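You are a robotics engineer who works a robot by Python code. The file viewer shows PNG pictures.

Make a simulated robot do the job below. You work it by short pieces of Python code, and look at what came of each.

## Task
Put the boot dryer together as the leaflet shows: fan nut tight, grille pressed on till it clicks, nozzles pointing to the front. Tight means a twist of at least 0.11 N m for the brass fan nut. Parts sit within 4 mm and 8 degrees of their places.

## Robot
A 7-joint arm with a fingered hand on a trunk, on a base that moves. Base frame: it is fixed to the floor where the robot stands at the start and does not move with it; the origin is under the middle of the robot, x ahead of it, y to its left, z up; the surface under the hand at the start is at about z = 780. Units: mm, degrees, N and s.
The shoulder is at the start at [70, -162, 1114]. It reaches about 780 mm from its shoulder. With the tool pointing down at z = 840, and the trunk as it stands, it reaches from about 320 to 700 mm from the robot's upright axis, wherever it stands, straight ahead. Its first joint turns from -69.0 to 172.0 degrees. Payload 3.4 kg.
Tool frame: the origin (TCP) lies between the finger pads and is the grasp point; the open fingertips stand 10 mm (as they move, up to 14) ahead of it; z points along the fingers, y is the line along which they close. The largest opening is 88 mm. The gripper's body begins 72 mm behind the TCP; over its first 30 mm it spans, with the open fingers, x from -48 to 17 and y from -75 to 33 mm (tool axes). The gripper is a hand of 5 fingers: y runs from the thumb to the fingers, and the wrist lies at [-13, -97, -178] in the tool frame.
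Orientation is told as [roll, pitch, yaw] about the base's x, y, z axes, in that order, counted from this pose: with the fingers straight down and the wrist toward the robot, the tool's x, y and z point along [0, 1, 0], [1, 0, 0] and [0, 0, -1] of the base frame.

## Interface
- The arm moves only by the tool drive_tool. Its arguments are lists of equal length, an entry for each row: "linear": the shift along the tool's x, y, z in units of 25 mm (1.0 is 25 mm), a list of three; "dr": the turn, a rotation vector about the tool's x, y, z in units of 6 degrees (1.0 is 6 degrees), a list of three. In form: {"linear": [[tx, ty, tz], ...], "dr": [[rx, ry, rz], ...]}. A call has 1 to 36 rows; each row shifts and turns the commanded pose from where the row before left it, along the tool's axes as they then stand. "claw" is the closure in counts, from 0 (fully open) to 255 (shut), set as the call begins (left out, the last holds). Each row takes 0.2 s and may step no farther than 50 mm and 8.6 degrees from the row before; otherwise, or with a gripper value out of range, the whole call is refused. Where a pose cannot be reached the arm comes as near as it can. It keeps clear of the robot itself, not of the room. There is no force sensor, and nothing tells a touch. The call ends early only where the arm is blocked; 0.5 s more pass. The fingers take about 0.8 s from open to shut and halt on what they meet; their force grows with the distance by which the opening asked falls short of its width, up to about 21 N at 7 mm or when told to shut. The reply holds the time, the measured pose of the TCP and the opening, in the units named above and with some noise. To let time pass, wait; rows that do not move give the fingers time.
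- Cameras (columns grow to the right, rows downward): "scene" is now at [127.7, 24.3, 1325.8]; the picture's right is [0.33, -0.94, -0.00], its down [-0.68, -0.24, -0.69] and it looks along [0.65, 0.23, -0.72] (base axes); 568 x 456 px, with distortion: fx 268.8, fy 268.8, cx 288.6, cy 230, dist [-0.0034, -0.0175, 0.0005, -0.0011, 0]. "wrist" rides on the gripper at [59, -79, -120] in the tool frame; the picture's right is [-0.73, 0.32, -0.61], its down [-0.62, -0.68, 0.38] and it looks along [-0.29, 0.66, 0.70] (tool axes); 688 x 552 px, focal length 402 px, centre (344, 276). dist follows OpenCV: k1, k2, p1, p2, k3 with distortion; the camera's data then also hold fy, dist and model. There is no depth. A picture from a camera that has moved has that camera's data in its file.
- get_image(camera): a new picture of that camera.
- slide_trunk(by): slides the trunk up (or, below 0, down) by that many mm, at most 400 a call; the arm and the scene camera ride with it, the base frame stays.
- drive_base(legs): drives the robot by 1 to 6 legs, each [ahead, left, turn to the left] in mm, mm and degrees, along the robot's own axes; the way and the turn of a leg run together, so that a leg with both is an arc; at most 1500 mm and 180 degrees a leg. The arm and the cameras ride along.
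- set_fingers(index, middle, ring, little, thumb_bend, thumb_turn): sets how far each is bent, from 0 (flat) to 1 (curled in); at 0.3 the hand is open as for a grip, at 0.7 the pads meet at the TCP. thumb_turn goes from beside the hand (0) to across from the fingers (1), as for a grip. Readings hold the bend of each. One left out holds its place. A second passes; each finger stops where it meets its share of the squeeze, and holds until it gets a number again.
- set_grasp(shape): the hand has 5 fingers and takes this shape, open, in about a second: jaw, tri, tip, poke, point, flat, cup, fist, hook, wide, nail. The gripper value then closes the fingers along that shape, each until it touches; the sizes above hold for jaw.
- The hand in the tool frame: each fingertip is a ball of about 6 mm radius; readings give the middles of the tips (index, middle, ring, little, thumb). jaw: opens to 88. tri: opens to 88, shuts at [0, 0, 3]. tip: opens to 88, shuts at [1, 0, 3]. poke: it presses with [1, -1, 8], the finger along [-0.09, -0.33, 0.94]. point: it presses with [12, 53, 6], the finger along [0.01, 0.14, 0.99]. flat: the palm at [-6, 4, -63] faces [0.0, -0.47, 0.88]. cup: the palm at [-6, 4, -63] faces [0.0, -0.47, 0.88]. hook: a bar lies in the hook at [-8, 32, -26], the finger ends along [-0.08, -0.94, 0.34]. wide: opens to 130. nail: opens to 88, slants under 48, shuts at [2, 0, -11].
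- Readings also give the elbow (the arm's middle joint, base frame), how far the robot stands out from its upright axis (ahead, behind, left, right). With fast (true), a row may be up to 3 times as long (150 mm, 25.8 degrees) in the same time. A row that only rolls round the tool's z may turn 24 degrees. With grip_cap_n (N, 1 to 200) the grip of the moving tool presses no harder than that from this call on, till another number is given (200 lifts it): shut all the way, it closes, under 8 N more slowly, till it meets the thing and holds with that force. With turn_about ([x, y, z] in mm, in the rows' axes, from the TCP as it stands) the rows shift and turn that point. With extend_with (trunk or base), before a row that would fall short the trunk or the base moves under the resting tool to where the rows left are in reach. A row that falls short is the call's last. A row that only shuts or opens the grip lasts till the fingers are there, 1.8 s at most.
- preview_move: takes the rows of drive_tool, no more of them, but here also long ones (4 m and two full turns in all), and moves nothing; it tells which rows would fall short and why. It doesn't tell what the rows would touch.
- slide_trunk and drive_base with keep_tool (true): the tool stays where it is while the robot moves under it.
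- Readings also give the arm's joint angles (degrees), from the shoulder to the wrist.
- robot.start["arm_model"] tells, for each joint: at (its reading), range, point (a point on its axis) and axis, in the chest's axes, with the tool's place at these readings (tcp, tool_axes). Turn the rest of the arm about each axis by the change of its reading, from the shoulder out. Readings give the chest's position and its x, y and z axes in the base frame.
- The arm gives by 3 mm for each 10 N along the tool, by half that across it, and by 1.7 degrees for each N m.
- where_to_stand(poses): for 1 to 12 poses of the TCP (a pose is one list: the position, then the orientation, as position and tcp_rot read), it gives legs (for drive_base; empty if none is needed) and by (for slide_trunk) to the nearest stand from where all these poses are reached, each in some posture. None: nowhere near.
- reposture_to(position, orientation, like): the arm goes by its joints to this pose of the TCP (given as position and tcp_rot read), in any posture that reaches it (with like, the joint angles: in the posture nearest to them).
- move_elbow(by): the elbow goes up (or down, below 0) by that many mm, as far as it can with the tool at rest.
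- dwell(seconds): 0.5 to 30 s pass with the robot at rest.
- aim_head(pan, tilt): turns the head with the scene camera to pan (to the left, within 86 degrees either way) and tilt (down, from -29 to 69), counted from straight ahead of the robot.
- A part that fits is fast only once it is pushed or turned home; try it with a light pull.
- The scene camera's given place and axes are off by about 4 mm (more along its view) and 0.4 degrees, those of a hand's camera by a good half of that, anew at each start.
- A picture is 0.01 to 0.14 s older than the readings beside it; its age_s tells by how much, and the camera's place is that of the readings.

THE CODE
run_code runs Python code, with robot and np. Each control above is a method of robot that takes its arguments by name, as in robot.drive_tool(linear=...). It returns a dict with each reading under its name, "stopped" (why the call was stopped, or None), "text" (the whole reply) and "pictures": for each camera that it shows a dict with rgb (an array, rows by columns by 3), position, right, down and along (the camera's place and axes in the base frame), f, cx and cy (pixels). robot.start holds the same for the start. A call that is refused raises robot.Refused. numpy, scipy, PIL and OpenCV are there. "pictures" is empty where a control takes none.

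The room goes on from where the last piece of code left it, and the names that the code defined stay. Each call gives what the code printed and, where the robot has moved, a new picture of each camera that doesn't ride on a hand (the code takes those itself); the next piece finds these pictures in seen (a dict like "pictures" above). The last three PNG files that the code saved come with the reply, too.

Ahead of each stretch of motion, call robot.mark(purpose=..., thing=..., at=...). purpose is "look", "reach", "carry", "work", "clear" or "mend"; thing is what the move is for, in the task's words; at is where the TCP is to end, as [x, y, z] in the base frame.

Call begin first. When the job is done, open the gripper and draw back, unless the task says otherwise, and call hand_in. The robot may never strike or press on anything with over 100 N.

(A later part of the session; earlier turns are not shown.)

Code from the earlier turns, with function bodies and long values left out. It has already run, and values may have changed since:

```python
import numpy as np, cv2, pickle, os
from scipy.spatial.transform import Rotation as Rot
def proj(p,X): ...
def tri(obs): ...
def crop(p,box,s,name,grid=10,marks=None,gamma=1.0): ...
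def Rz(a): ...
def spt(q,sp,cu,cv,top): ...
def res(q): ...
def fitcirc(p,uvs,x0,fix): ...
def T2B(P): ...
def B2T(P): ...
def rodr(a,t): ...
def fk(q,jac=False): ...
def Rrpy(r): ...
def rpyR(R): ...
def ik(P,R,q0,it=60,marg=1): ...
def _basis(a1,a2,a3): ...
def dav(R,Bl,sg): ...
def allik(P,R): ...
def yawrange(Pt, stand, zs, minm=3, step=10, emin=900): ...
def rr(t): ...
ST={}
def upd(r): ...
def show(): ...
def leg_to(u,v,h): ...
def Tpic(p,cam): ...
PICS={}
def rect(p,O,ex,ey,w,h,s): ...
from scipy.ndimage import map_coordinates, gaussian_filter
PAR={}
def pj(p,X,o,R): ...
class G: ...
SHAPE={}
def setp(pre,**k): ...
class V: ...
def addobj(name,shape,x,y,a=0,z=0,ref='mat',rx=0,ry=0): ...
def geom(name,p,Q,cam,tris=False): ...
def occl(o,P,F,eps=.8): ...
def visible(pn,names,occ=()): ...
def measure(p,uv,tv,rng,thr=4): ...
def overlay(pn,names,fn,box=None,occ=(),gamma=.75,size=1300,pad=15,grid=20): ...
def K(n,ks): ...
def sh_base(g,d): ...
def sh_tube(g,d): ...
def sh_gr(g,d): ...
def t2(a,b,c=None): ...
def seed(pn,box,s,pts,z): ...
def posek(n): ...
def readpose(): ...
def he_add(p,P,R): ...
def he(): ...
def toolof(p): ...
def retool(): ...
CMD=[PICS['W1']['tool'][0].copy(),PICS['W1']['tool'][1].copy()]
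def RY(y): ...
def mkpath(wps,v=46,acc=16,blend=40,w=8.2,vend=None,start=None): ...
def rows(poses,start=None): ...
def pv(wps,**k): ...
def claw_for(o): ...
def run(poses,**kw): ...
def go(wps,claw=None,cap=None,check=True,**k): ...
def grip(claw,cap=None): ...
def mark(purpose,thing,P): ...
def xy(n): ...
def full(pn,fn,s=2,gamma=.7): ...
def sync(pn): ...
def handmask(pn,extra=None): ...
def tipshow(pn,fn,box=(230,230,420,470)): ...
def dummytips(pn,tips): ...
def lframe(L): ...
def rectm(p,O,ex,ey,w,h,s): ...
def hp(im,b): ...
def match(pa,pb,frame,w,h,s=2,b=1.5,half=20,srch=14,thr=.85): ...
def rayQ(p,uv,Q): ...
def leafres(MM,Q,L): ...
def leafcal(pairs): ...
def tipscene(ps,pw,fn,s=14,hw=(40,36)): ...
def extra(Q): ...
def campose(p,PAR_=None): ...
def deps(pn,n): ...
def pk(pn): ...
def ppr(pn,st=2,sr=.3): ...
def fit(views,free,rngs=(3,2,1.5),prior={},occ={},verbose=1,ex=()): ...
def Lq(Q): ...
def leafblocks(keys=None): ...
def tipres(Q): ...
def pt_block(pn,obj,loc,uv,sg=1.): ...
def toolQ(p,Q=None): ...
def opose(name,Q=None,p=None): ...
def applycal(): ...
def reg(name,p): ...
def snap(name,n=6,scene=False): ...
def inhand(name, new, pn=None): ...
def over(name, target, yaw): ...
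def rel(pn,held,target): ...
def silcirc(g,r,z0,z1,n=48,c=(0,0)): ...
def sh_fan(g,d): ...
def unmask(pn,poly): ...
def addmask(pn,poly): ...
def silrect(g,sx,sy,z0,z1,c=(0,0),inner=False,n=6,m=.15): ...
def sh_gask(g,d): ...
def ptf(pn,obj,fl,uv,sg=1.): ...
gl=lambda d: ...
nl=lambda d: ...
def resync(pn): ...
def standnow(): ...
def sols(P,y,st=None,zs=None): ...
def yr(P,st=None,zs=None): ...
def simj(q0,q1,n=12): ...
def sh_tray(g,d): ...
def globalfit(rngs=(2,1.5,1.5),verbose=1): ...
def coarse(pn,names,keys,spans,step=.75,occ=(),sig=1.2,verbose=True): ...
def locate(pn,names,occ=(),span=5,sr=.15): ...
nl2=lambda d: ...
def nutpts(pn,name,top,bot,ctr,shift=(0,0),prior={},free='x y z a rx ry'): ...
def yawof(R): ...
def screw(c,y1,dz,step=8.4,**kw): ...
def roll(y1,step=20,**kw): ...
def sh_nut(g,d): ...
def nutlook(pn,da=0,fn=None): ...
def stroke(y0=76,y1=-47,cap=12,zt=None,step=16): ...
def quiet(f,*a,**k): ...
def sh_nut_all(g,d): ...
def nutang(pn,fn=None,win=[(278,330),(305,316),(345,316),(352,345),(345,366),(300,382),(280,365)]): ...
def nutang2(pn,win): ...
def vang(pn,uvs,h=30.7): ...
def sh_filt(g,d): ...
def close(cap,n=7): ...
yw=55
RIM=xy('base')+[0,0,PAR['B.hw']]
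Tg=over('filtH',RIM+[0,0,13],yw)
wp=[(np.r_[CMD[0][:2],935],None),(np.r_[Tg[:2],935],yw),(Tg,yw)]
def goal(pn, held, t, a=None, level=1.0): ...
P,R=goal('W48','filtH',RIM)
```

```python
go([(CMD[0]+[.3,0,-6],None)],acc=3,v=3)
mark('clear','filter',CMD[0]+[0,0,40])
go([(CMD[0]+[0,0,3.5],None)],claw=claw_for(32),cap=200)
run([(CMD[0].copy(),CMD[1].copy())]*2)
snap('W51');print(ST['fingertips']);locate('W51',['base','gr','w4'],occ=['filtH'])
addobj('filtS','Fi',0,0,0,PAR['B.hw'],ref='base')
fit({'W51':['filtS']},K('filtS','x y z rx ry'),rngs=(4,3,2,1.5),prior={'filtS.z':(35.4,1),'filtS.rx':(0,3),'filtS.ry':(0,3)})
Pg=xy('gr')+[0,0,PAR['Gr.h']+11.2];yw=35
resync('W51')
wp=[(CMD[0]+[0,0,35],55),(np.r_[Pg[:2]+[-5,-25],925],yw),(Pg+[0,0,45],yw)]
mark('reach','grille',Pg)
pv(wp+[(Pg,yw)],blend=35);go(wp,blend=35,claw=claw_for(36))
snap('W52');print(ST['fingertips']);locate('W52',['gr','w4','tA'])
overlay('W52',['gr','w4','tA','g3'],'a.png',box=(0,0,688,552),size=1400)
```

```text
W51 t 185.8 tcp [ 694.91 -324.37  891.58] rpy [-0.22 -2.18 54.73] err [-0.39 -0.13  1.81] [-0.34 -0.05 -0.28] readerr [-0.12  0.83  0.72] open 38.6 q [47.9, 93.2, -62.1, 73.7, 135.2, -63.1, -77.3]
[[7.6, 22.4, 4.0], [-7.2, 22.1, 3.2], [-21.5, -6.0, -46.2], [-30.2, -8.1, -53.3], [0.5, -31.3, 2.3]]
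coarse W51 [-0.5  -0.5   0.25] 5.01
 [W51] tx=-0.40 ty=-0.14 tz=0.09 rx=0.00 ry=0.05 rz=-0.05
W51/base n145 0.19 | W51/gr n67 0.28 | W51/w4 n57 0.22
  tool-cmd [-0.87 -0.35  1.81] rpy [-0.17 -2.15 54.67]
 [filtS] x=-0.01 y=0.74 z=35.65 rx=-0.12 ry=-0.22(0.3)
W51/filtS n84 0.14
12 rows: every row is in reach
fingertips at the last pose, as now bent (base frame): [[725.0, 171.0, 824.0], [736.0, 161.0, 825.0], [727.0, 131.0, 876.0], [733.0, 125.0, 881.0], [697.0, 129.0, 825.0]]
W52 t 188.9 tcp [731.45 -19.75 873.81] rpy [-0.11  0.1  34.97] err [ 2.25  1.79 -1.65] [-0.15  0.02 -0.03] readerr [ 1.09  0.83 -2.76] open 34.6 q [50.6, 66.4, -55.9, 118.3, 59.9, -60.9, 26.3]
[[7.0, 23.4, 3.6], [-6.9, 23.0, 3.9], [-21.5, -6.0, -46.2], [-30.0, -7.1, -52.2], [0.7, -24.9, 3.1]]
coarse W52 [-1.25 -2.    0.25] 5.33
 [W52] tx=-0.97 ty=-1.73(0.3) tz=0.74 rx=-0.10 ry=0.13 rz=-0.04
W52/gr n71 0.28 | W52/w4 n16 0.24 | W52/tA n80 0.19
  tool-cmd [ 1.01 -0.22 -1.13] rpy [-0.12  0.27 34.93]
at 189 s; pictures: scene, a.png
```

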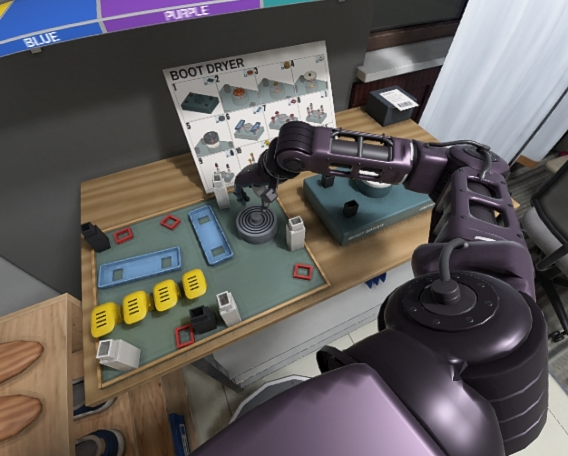

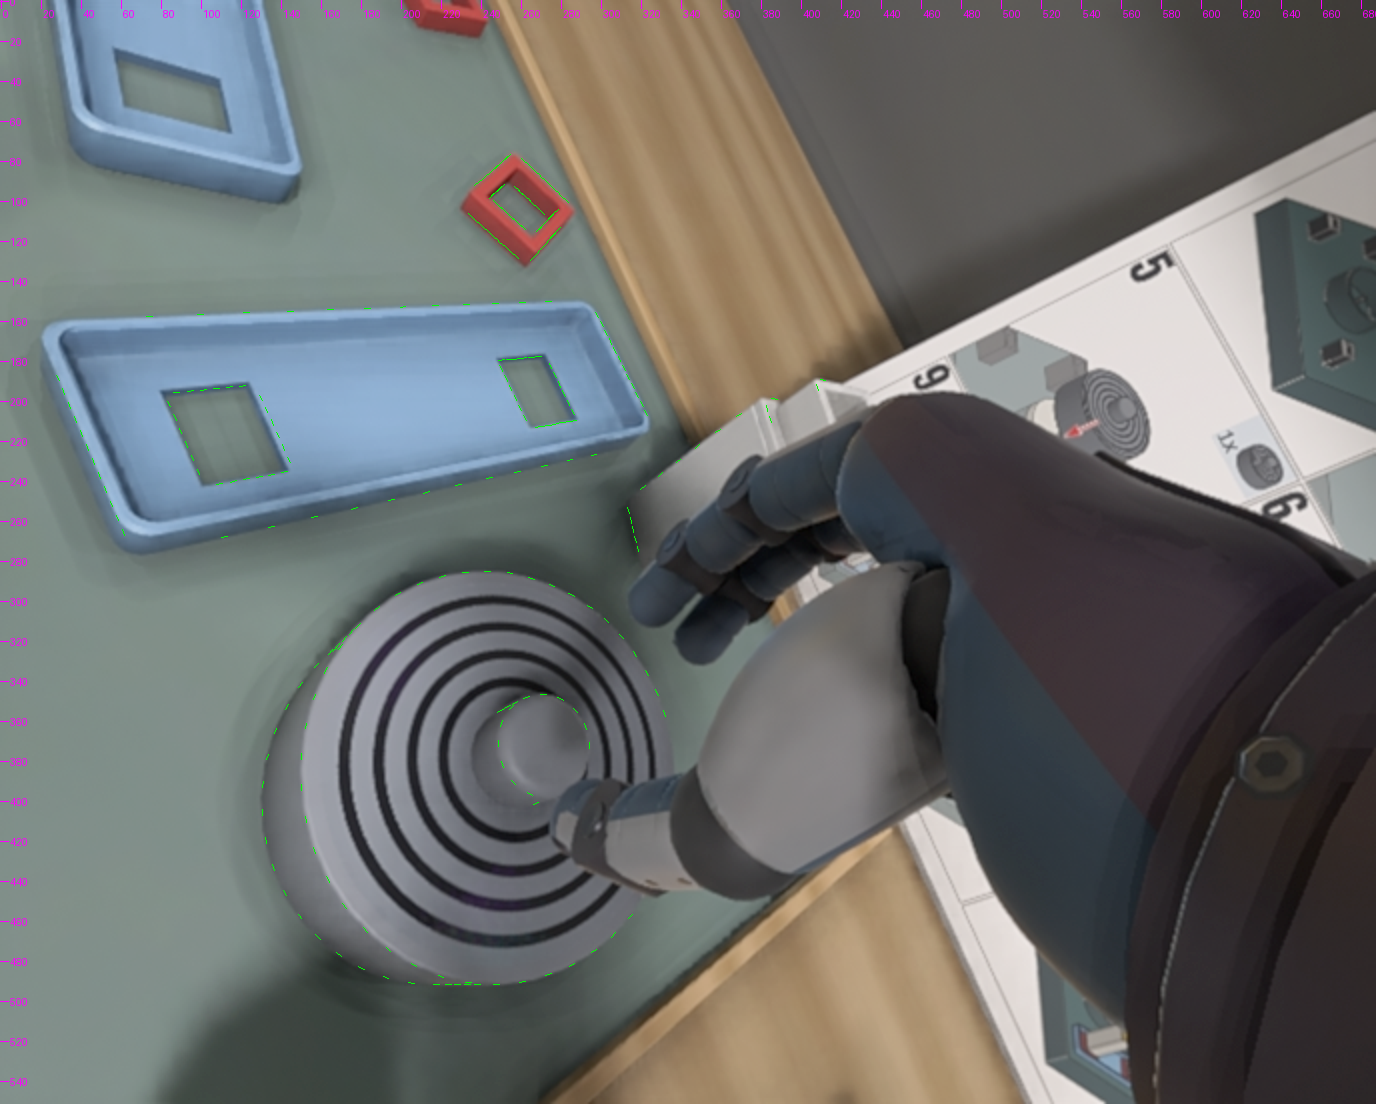

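```python
p=PICS['W52'];c=xy('gr')+[0,0,PAR['Gr.h']];rr=np.arange(12,48,.25);prof=[]
for a in np.radians(np.arange(60,200,4)):
    uv=proj(p,c+np.c_[rr*np.cos(a),rr*np.sin(a),0*rr]);prof.append(map_coordinates(p['rgb'].mean(2),[uv[:,1],uv[:,0]],order=1))
prof=np.mean(prof,0);g_=np.gradient(prof)
from scipy.signal import find_peaks
ed=rr[find_peaks(np.abs(g_),height=2.5,distance=3)[0]];print(ed)
RINGS=[e for e in ed if 14<e<44]
def sh_gr(g,d):
    g.cyl(d.r,0,d.h,n=48,sil=0,top=False,bot=False);g.silcirc(d.r,0,d.h,64);g.cyl(d.rk,d.h,d.h+d.hk,n=16,sil=0,bot=False,top=False)
    for e in RINGS[1::2]: g.circ(e*d.k,d.h,24)
SHAPE['Gr']=sh_gr;PAR['Gr.k']=1.
fit({'W52':['gr'],'W45':['gr'],'W2':['gr'],'W14':['gr'],'W48':['gr']},K('gr','x y')+K('Gr','r h k'),rngs=(1.5,1.5))
resync('W52')
Pg=xy('gr')+[0,0,PAR['Gr.h']+11.3]
go([(Pg+[0,0,20],yw),(Pg,yw)],acc=10,vend=5,blend=10)
close(200)
snap('W53');locate('W53',['w4','tA','g3'],span=3)
inhand('gr','grH','W53')
def refit(pn,h,sz=1,sr=3,span=3,ang=False):
    coarse(pn,[h],K(h,'x y'),[span,span],step=.5,verbose=False)
    fit({pn:[h]},K(h,'x y z rx ry'+(' a' if ang else '')),rngs=(3,2,1.5),prior={h+'.z':(PAR[h+'.z'],sz),h+'.rx':(0,sr),h+'.ry':(0,sr)})
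refit('W53','grH',sz=.5)
overlay('W53',['grH'],'a.png',size=900)
```

```text
[17.25 19.5  24.25 26.75 31.75 34.   38.75 41.25]
 [gr] x=729.27 y=-21.49 [Gr] r=48.28 h=33.30 k=1.00
W52/gr n124 0.21 | W45/gr n84 0.18 | W2/gr n44 0.40 | W14/gr n142 0.28 | W48/gr n117 0.27
closed t 192.2 13.5 [[8.8, 12.0, 3.8], [-9.8, 12.4, 2.8], [-1.1, -16.5, 2.7]]
W53 t 192.2 tcp [730.2  -19.18 832.04] rpy [-0.15  0.03 34.97] err [0.92 2.32 0.79] [-0.14 -0.06 -0.03] readerr [ 1.42  1.21 -1.45] open 13.5 q [45.4, 65.0, -57.8, 115.6, 54.5, -55.5, 26.7]
coarse W53 [-0.75 -2.25 -0.75] 5.66
 [W53] tx=-1.86 ty=-2.27 tz=-0.53 rx=0.09 ry=-0.05 rz=-0.02
W53/w4 n42 0.21 | W53/tA n76 0.21 | W53/g3 n68 0.30
  tool-cmd [-0.84  0.2   0.34] rpy [-0.1  -0.06 34.95]
grH [  0.53  -0.57 -44.94] -34.94812474969885
 [grH] x=-0.69 y=0.02 z=-44.76 rx=0.72 ry=0.74
W53/grH n88 0.20
at 192 s; pictures: scene, a.png
```

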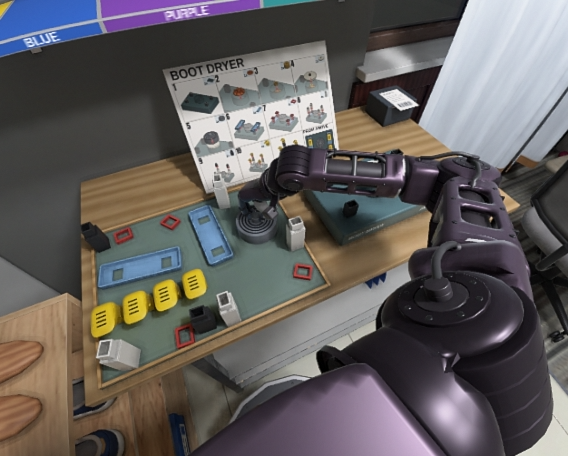

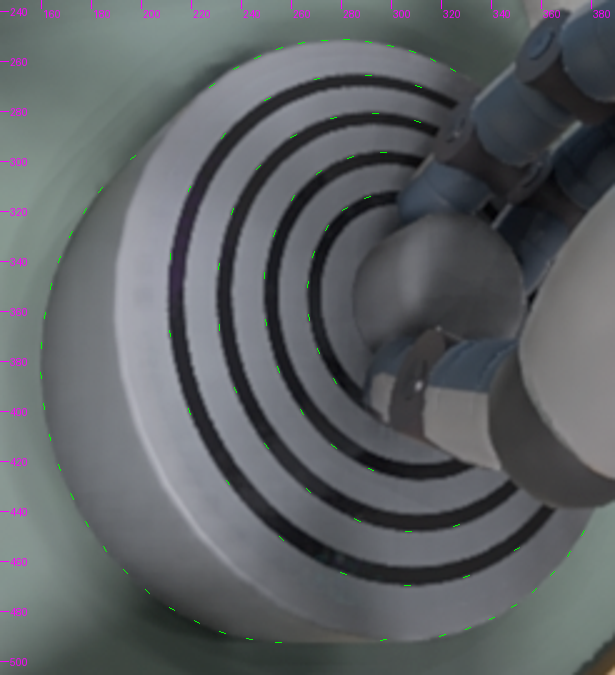

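```python
resync('W53')
yw=35
FT=xy('base')+[0,.3,PAR['B.hw']+PAR['Fi.t']]
Tg=over('grH',FT+[0,0,7],yw)
mark('carry','grille',Tg-[0,0,25])
wp=[(np.r_[CMD[0][:2]+[4,0],955],None),(np.r_[Tg[:2],958],yw),(Tg,yw)]
pv(wp+[(Tg-[0,0,35],yw)],blend=30);go(wp,blend=30)
snap('W54',scene=True);print(ST['fingertips'])
refit('W54','grH')
locate('W54',['base','w4'],occ=['grH','filtS'])
print(rel('W54','grH',FT))
overlay('W54',['grH','base','w4','filtS'],'a.png',size=1300)
```

```text
14 rows: every row is in reach
fingertips at the last pose, as now bent (base frame): [[755.0, -140.0, 891.0], [768.0, -151.0, 893.0], [765.0, -173.0, 949.0], [772.0, -179.0, 954.0], [743.0, -167.0, 894.0]]
W54 t 196.1 tcp [ 695.78 -324.68  929.31] rpy [-0.23  0.12 34.96] err [ 0.63  0.89 -1.56] [-0.26 -0.04 -0.04] readerr [ 0.61  1.61 -1.27] open 14.7 q [52.2, 100.6, -61.9, 86.9, 123.1, -53.1, -47.1]
[[4.8, 13.7, 3.8], [-8.2, 11.0, 2.6], [-20.5, -3.6, -54.9], [-31.3, -4.9, -58.7], [3.8, -15.0, 1.9]]
 [grH] x=-1.47 y=3.55 z=-44.70 rx=2.90 ry=2.14
W54/grH n92 0.17
coarse W54 [0.25 1.   1.75] 5.41
 [W54] tx=0.26 ty=0.73 tz=1.17 rx=0.03 ry=0.00 rz=-0.04
W54/base n189 0.21 | W54/w4 n14 0.05
  tool-cmd [ 0.88  1.63 -0.4 ] rpy [-0.2   0.1  34.93]
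[ 1.75 -3.9  -6.65]
at 196 s; pictures: scene, a.png
```

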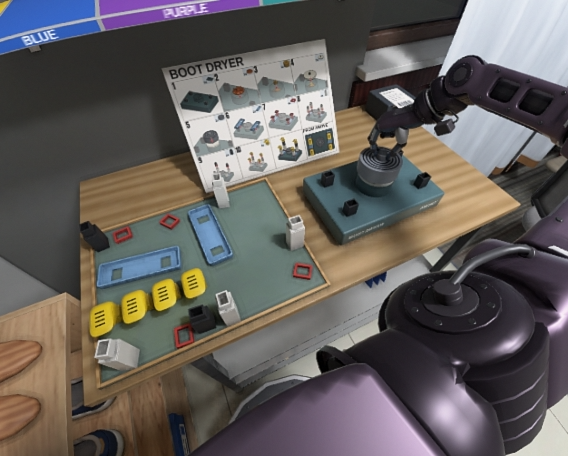

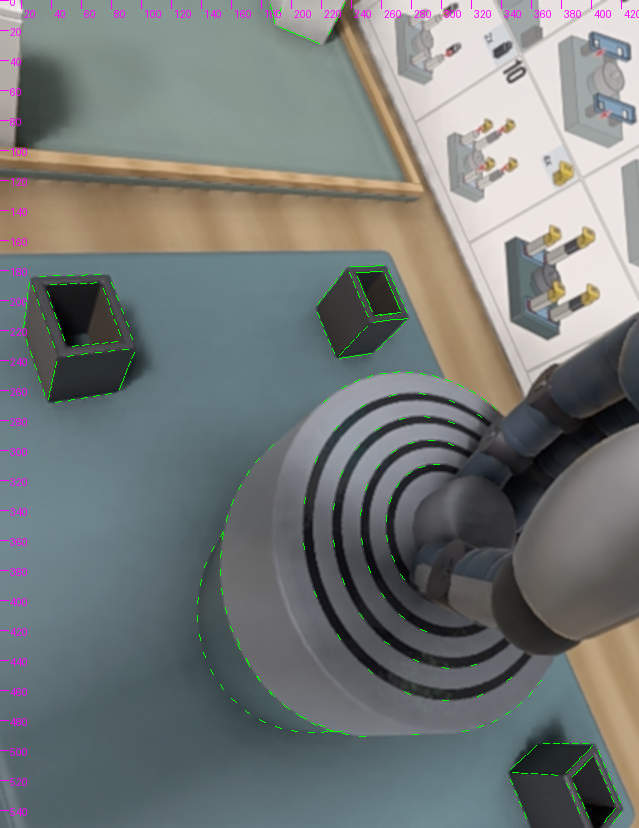

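```python
def state(pn,h,t):
    R,t0=opose(h,None,PICS[pn]);print('  to target',np.array(t)-t0,'tilt/yaw',Rot.from_matrix(R).as_euler('xyz',degrees=True),'tips',[list(PICS[pn]['tips'][i]) for i in(0,1,4)] if False else '')
P,R=goal('W54','grH',FT+[0,0,3]);print(P-CMD[0],rpyR(R))
go([(P,R)],acc=6,vend=4)
snap('W55');print(ST['fingertips'])
refit('W55','grH');locate('W55',['base'],occ=['grH','filtS'],span=3);state('W55','grH',FT)
```

```text
[-0.88 -3.17 -3.52] [-2.7  -2.23 35.05]
W55 t 197.1 tcp [ 694.35 -327.63  928.53] rpy [-2.72 -2.23 35.  ] err [0.08 1.12 1.17] [-0.02 -0.02 -0.05] readerr [1.19 1.77 0.15] open 12.8 q [52.7, 102.5, -65.0, 88.8, 125.7, -47.8, -50.8]
[[9.2, 11.6, 2.2], [-6.1, 12.9, 2.8], [-20.5, -3.6, -54.9], [-31.3, -4.9, -58.7], [-2.9, -14.0, 1.2]]
 [grH] x=-2.26 y=1.34 z=-44.78 rx=2.30 ry=3.85
W55/grH n88 0.13
coarse W55 [ 0.75  0.   -0.75] 5.34
 [W55] tx=0.69 ty=0.18(0.3) tz=-1.00 rx=-0.02 ry=-0.04 rz=-0.03
W55/base n198 0.22
  tool-cmd [0.84 1.21 0.24] rpy [-2.76 -2.25 34.97]
  to target [-0.59  2.54 -3.64] tilt/yaw [-1.29  1.05 -0.09] tips
at 197 s; pictures: scene
```

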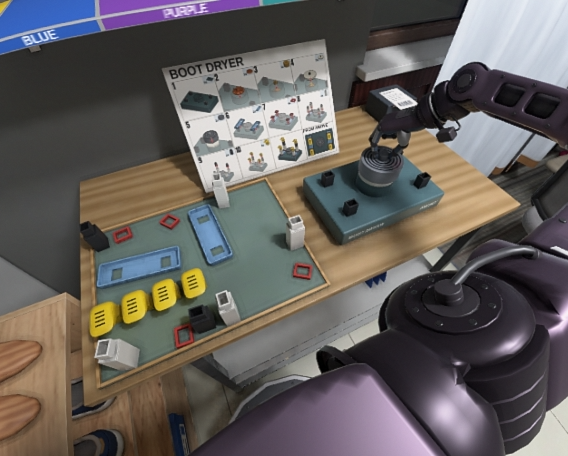

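```python
P,R=goal('W55','grH',FT+[0,0,3])
run([((P+CMD[0])/2,R),(P,R),(P,R),(P,R)],claw=255,grip_cap_n=10)
snap('W56');print(ST['fingertips'])
refit('W56','grH');locate('W56',['base'],occ=['grH','filtS'],span=3);state('W56','grH',FT)
overlay('W56',['grH','base','filtS'],'a.png',box=(120,230,420,510))
```

```text
W56 t 198.3 tcp [ 692.74 -326.78  926.69] rpy [-2.32 -3.86 35.  ] err [-0.12  0.43 -0.03] [-0.05 -0.07 -0.04] readerr [ 2.37  1.01 -1.01] open 14.9 q [53.5, 103.1, -66.8, 89.1, 128.6, -46.4, -53.0]
[[7.3, 12.0, 4.1], [-7.4, 12.1, 2.4], [-20.5, -3.6, -54.9], [-31.3, -4.9, -58.7], [0.2, -16.4, 2.3]]
 [grH] x=-1.94 y=1.59 z=-45.04 rx=2.94(0.3) ry=4.17
W56/grH n76 0.58
coarse W56 [1.5  0.75 0.  ] 5.41
 [W56] tx=1.50 ty=0.75(0.3) tz=0.22 rx=-0.02 ry=0.05 rz=-0.03
W56/base n193 0.27
  tool-cmd [1.28 1.09 0.11] rpy [-2.3  -3.81 34.97]
  to target [-0.56 -0.25 -2.62] tilt/yaw [ 0.32  0.67 -0.04] tips
at 198 s; pictures: scene, a.png
```

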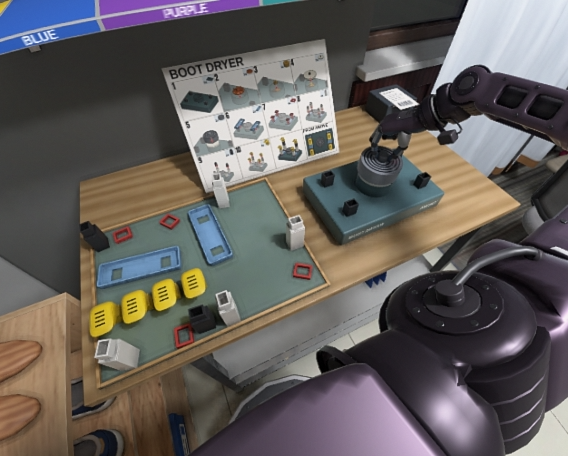

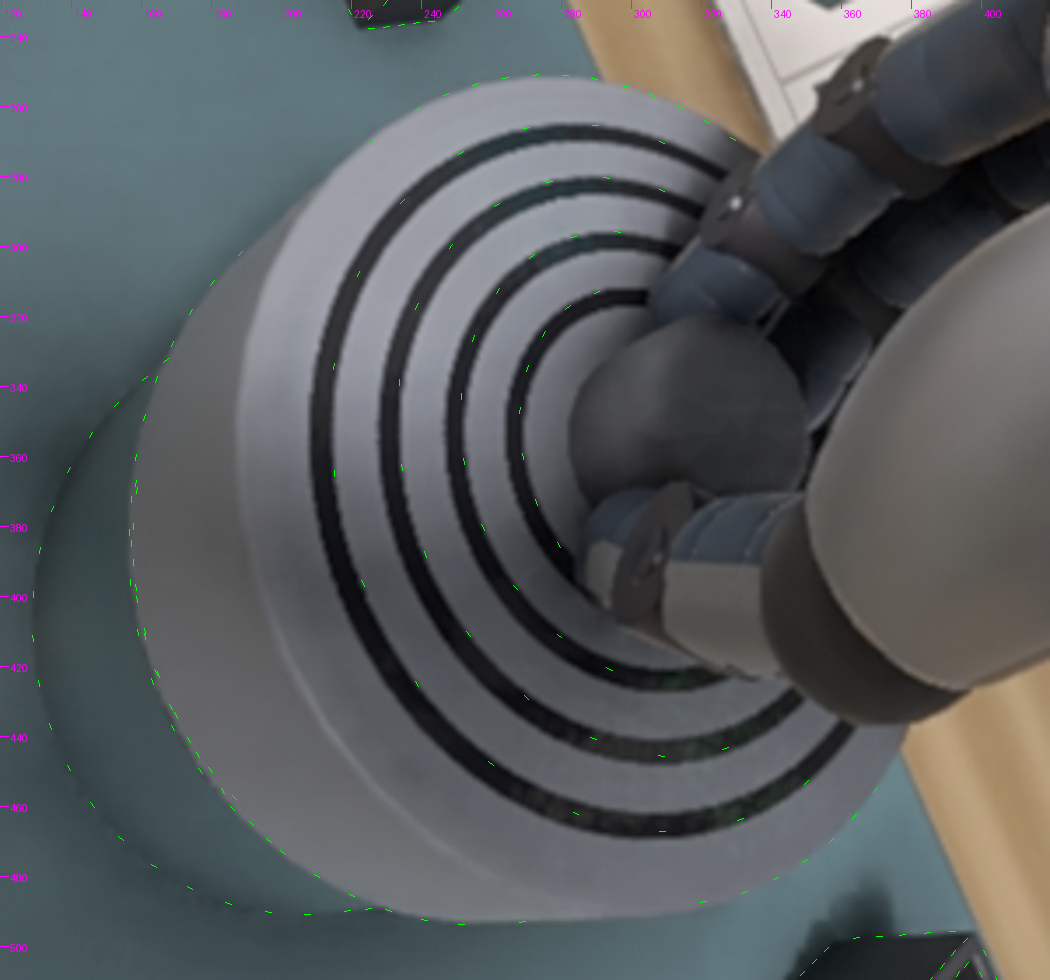

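```python
def sh_gr(g,d):
    g.cyl(d.r,0,d.h,n=48,sil=0,top=False,bot=False);g.silcirc(d.r,0,d.h,64);g.cyl(d.rk,d.h,d.h+d.hk,n=16,sil=0,bot=False,top=False)
    for e in RINGS: g.circ(e*d.k,d.h,20)
SHAPE['Gr']=sh_gr
def refit(pn,h,sz=1,sr=3,span=3,ang=False,sa=3,occ=()):
    coarse(pn,[h],K(h,'x y rx ry'+(' a' if ang else '')),[span,span,sa,sa]+([3] if ang else []),step=[.75,.75,1,1]+([1.5] if ang else []),verbose=False,occ=occ)
    fit({pn:[h]},K(h,'x y z rx ry'+(' a' if ang else '')),rngs=(2.5,2,1.5),prior={h+'.z':(PAR[h+'.z'],sz),h+'.rx':(0,sr),h+'.ry':(0,sr)},occ={pn:occ})
refit('W56','grH');state('W56','grH',FT)
overlay('W56',['grH'],'a.png',size=900)
```

```text
[grH] x=-1.39 y=1.13 z=-45.19 rx=1.00 ry=1.30
W56/grH n122 0.20
  to target [-1.28 -0.19 -2.53] tilt/yaw [ 0.37 -2.8  -0.06] tips
at 198 s; pictures: a.png
```

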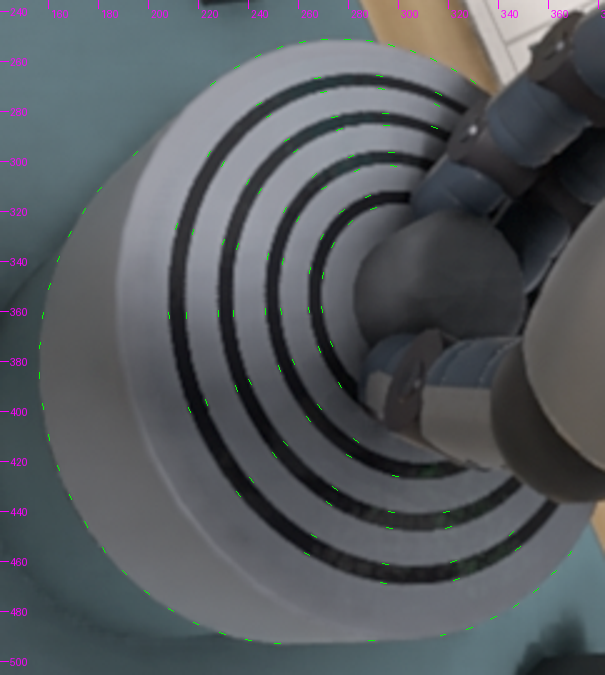

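```python
P,R=goal('W56','grH',FT+[0,0,2]);print(P-CMD[0],rpyR(R))
run([((P+CMD[0])/2,R),(P,R),(P+[0,0,-1.5],R),(P+[0,0,-4],R),(P+[0,0,-8],R),(P+[0,0,-12],R),(P+[0,0,-15],R),(P+[0,0,-16],R)])
snap('W57');print(ST['fingertips'])
refit('W57','grH');locate('W57',['base'],occ=['grH','filtS'],span=4);state('W57','grH',RIM)
overlay('W57',['grH','base'],'a.png',box=(120,230,420,510),occ=['filtS'])
```

```text
[ 0.93  0.1  -0.5 ] [-0.94 -1.33 34.97]
W57 t 200.2 tcp [ 695.58 -326.11  909.94] rpy [-1.12 -1.52 34.95] err [ 1.79  1.01 -0.27] [-0.04 -0.26 -0.03] readerr [ 2.76  0.4  -0.92] open 14.9 q [51.9, 100.9, -66.6, 87.3, 126.8, -47.2, -51.9]
[[7.7, 12.8, 3.3], [-7.4, 12.1, 2.4], [-20.5, -3.6, -54.9], [-31.3, -4.9, -58.7], [-0.9, -16.3, 1.8]]
 [grH] x=-1.50 y=0.89 z=-45.05 rx=1.55 ry=1.60
W57/grH n122 0.18
coarse W57 [ 0.5  -0.25  0.5 ] 5.43
 [W57] tx=0.17 ty=-0.08(0.3) tz=0.40 rx=-0.03 ry=-0.03 rz=0.01
W57/base n178 0.23
  tool-cmd [2.04 0.9  0.2 ] rpy [-1.16 -1.54 34.96]
  to target [-1.02  0.16  5.08] tilt/yaw [0.28 0.28 0.  ] tips
at 200 s; pictures: scene, a.png
```

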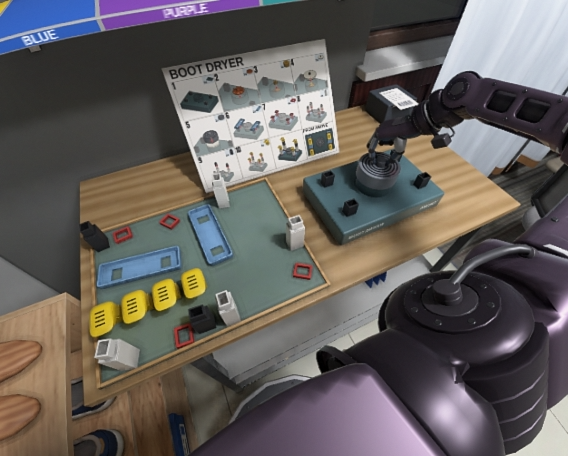

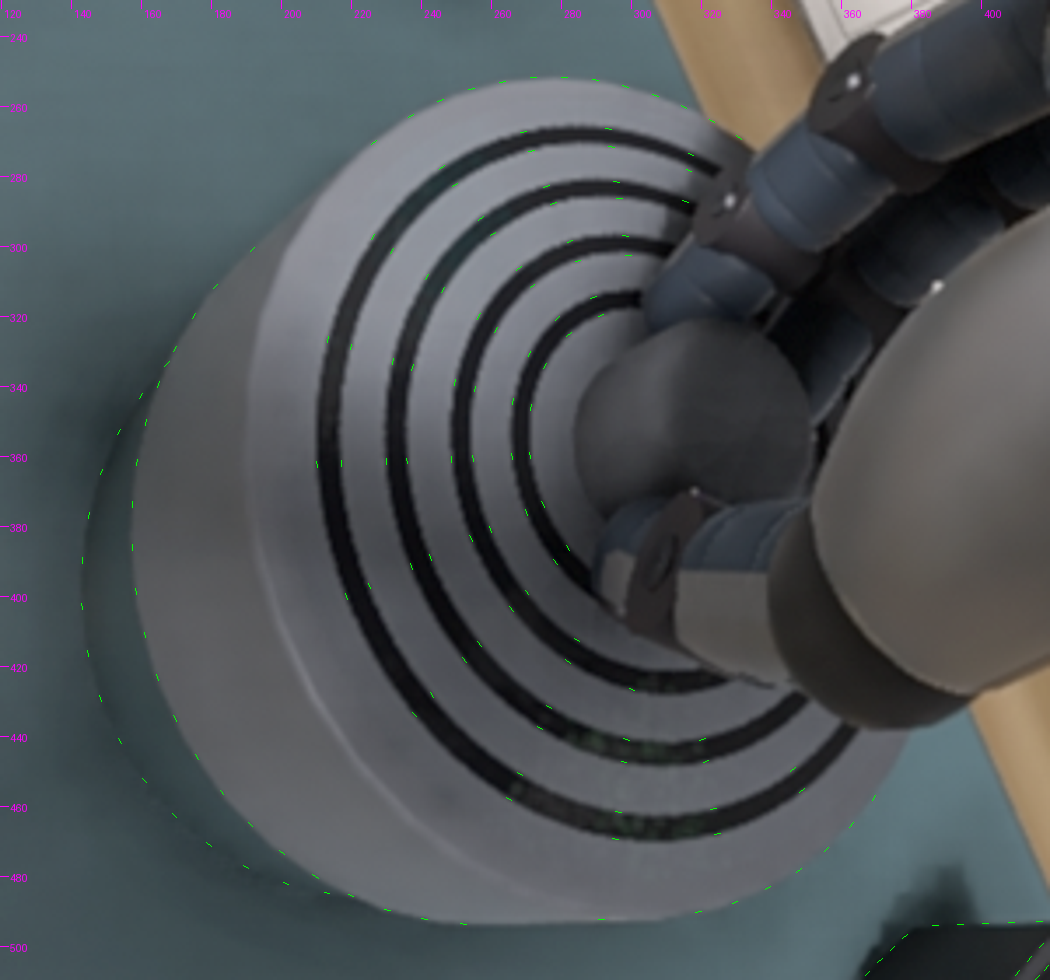

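```python
mark('work','grille',CMD[0]+[0,0,-6])
go([(CMD[0]+[-.7,0,-11],None)],acc=2.5,v=2.5)
snap('W58');print(ST['fingertips'])
refit('W58','grH',sz=2);locate('W58',['base'],occ=['grH','filtS'],span=6);state('W58','grH',RIM)
overlay('W58',['grH','base'],'a.png',box=(120,230,420,510),occ=['filtS'])
```

```text
W58 t 201.7 tcp [ 694.02 -326.84  908.38] rpy [-1.69 -1.68 34.71] err [0.94 0.27 9.16] [-0.42 -0.71 -0.28] readerr [1.67 1.95 7.88] open 14.9 q [51.7, 100.9, -67.3, 87.2, 127.1, -46.2, -52.5]
[[7.7, 12.8, 3.3], [-8.3, 13.4, 2.9], [-20.5, -3.6, -54.9], [-31.3, -4.9, -58.7], [-1.2, -16.2, 3.0]]
 [grH] x=-1.57 y=1.13 z=-44.89 rx=2.19 ry=2.31
W58/grH n116 0.19
coarse W58 [ 0.    0.75 -1.5 ] 5.5
 [W58] tx=0.56 ty=0.71(0.3) tz=-1.23 rx=0.03 ry=0.13 rz=0.08
W58/base n177 0.23
  tool-cmd [1.23 1.18 7.69] rpy [-1.59 -1.58 34.79]
  to target [ 0.47 -0.04  8.44] tilt/yaw [ 0.08  0.94 -0.18] tips
at 202 s; pictures: scene, a.png
```

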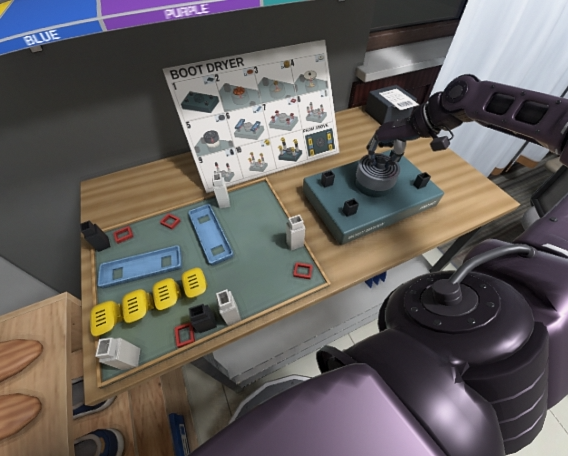

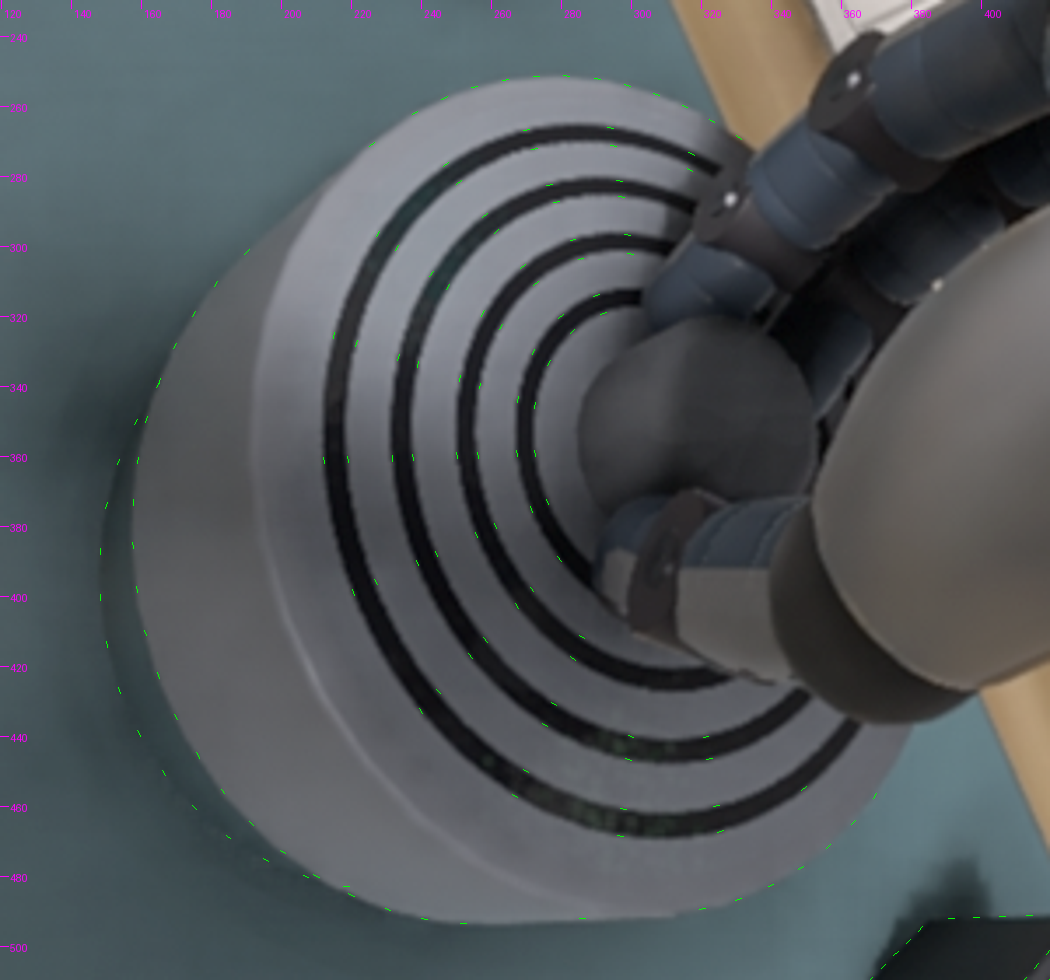

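```python
go([(CMD[0]+[0,0,-4],None)],acc=2,v=2)
snap('W59');print(ST['fingertips'])
quiet(refit,'W59','grH',sz=2);locate('W59',['base'],occ=['grH','filtS'],span=6);state('W59','grH',RIM)
go([(CMD[0]+[0,0,15],None)],acc=4,v=5)
snap('W60');print(ST['fingertips'])
refit('W60','grH',sz=2);locate('W60',['base'],occ=['grH','filtS'],span=6);state('W60','grH',RIM)
overlay('W60',['grH','base'],'a.png',box=(120,230,420,510),occ=['filtS'])
```

```text
W59 t 202.4 tcp [ 693.03 -326.08  906.85] rpy [-1.67 -1.61 34.77] err [-0.06  1.04 11.64] [-0.44 -0.64 -0.22] readerr [ 1.98  0.65 11.28] open 15.4 q [51.7, 100.7, -67.4, 86.8, 127.2, -46.2, -52.8]
[[7.7, 12.7, 4.1], [-7.5, 12.8, 2.5], [-20.5, -3.6, -54.9], [-31.3, -4.9, -58.7], [-0.9, -14.9, 2.2]]
coarse W59 [0.75 0.   0.  ] 5.47
 [W59] tx=1.18 ty=-0.27(0.3) tz=-0.02 rx=-0.00 ry=0.03 rz=-0.02
W59/base n182 0.24
  tool-cmd [ 1.05  0.73 11.55] rpy [-1.65 -1.58 34.75]
  to target [ 0.52 -0.02  8.37] tilt/yaw [ 0.11  0.97 -0.23] tips 
W60 t 203.6 tcp [ 694.96 -327.42  907.7 ] rpy [-1.17 -1.32 34.92] err [ 1.87 -0.3  -2.51] [-0.19 -0.12 -0.05] readerr [ 1.02  1.39 -1.92] open 14.1 q [51.7, 101.2, -66.7, 87.7, 126.7, -47.0, -51.8]
[[9.0, 12.8, 2.9], [-7.5, 12.8, 2.5], [-20.5, -3.6, -54.9], [-31.3, -4.9, -58.7], [-2.0, -15.4, 3.4]]
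 [grH] x=-1.05 y=1.40 z=-45.90 rx=1.74 ry=2.02
W60/grH n120 0.20
coarse W60 [-0.75  0.75  0.75] 5.58
 [W60] tx=-0.36 ty=0.69(0.3) tz=0.44 rx=0.02 ry=0.09 rz=0.03
W60/base n181 0.25
  tool-cmd [ 1.34  0.47 -2.22] rpy [-1.1  -1.26 34.95]
  to target [ 0.47 -0.01  8.35] tilt/yaw [ 0.09  0.99 -0.01] tips
at 204 s; pictures: scene, a.png
```

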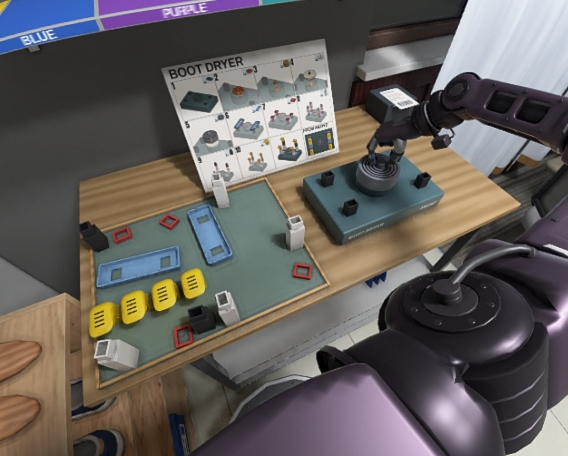

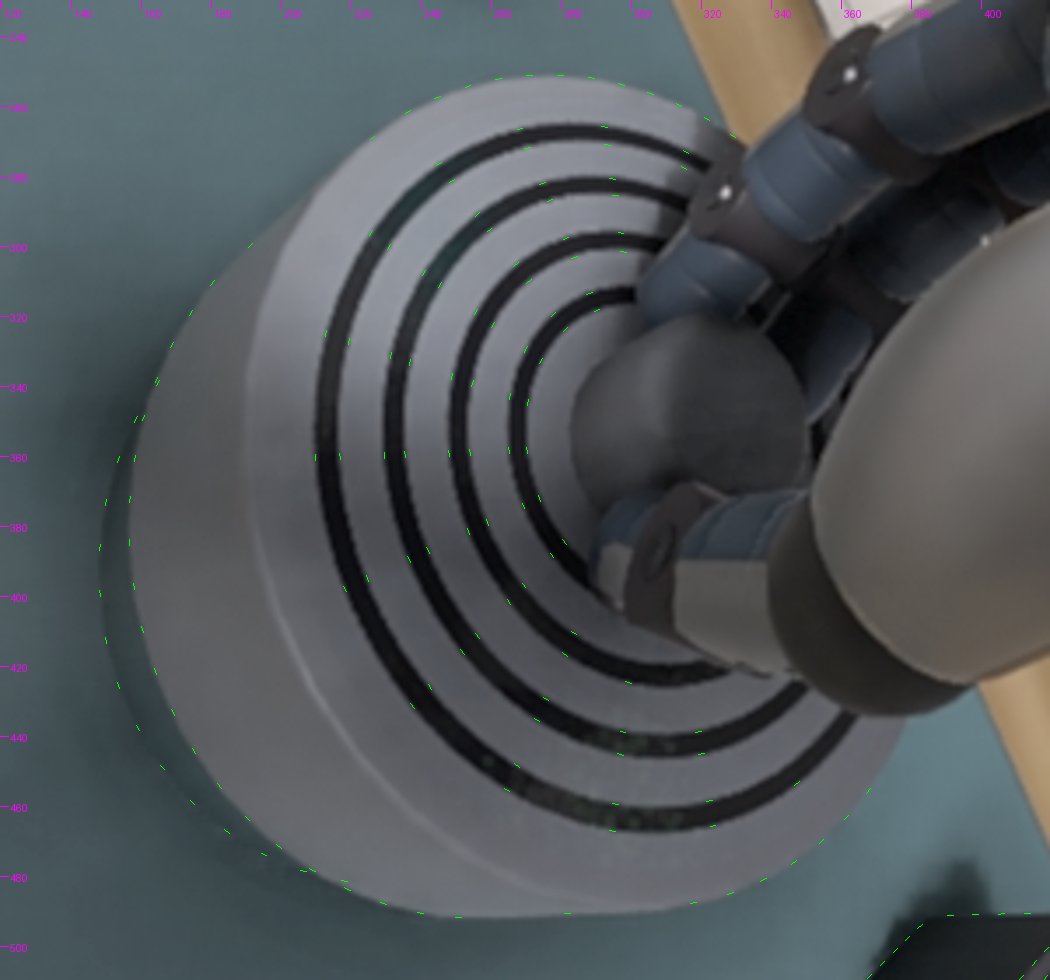

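```python
addobj('grS','Gr',-.3,0,0,PAR['B.hw']-8.35,ref='base')
mark('clear','grille',CMD[0]+[0,0,30])
run([(CMD[0]+[0,0,-2],CMD[1])]*3,claw=claw_for(40),grip_cap_n=200)
CMD[0]=CMD[0]+[1.2,.7,0]
yw=PAR['tA.a']+90;Pg=xy('tA')+[0,0,11.3]
wp=[(CMD[0]+[0,0,45],40),(np.r_[Pg[:2]+[-10,-60],935],yw),(Pg+[0,0,50],yw)]
mark('reach','blue tray',Pg)
pv(wp+[(Pg,yw)],blend=45);go(wp,blend=45,claw=claw_for(68))
snap('W61',scene=True);print(ST['fingertips']);locate('W61',['tA','tB','g3','g4','k2'])
overlay('W61',['tA','tB','g3','g4','k2'],'a.png',box=(0,0,688,552),size=1400)
crop(PICS['W61s'],(150,130,280,270),8,'b.png',gamma=.6)
```

```text
15 rows: every row is in reach
fingertips at the last pose, as now bent (base frame): [[702.0, 286.0, 792.0], [715.0, 290.0, 793.0], [738.0, 264.0, 846.0], [747.0, 267.0, 850.0], [724.0, 237.0, 793.0]]
W61 t 208.5 tcp [757.12  89.27 846.33] rpy [ 0.19  0.23 93.1 ] err [ 0.31 -0.85 -1.62] [-0.24  0.18 -0.  ] readerr [ 2.09 -0.65 -2.84] open 68.7 q [68.3, 42.6, -73.5, 83.7, 101.2, -64.0, -49.5]
[[7.2, 39.1, 3.8], [-6.0, 40.2, 3.1], [-21.2, -6.0, -45.9], [-29.7, -6.6, -51.7], [0.3, -41.7, 3.0]]
coarse W61 [ 1.    0.25 -1.25] 5.58
 [W61] tx=1.40(0.3) ty=-0.03 tz=-0.92 rx=0.10 ry=0.01 rz=0.07
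W61/tA n50 0.27 | W61/tB n87 0.18 | W61/k2 n42 0.65
  tool-cmd [ 1.58 -0.61 -2.41] rpy [ 0.2   0.13 93.17]
at 209 s; pictures: scene, a.png, b.png
```

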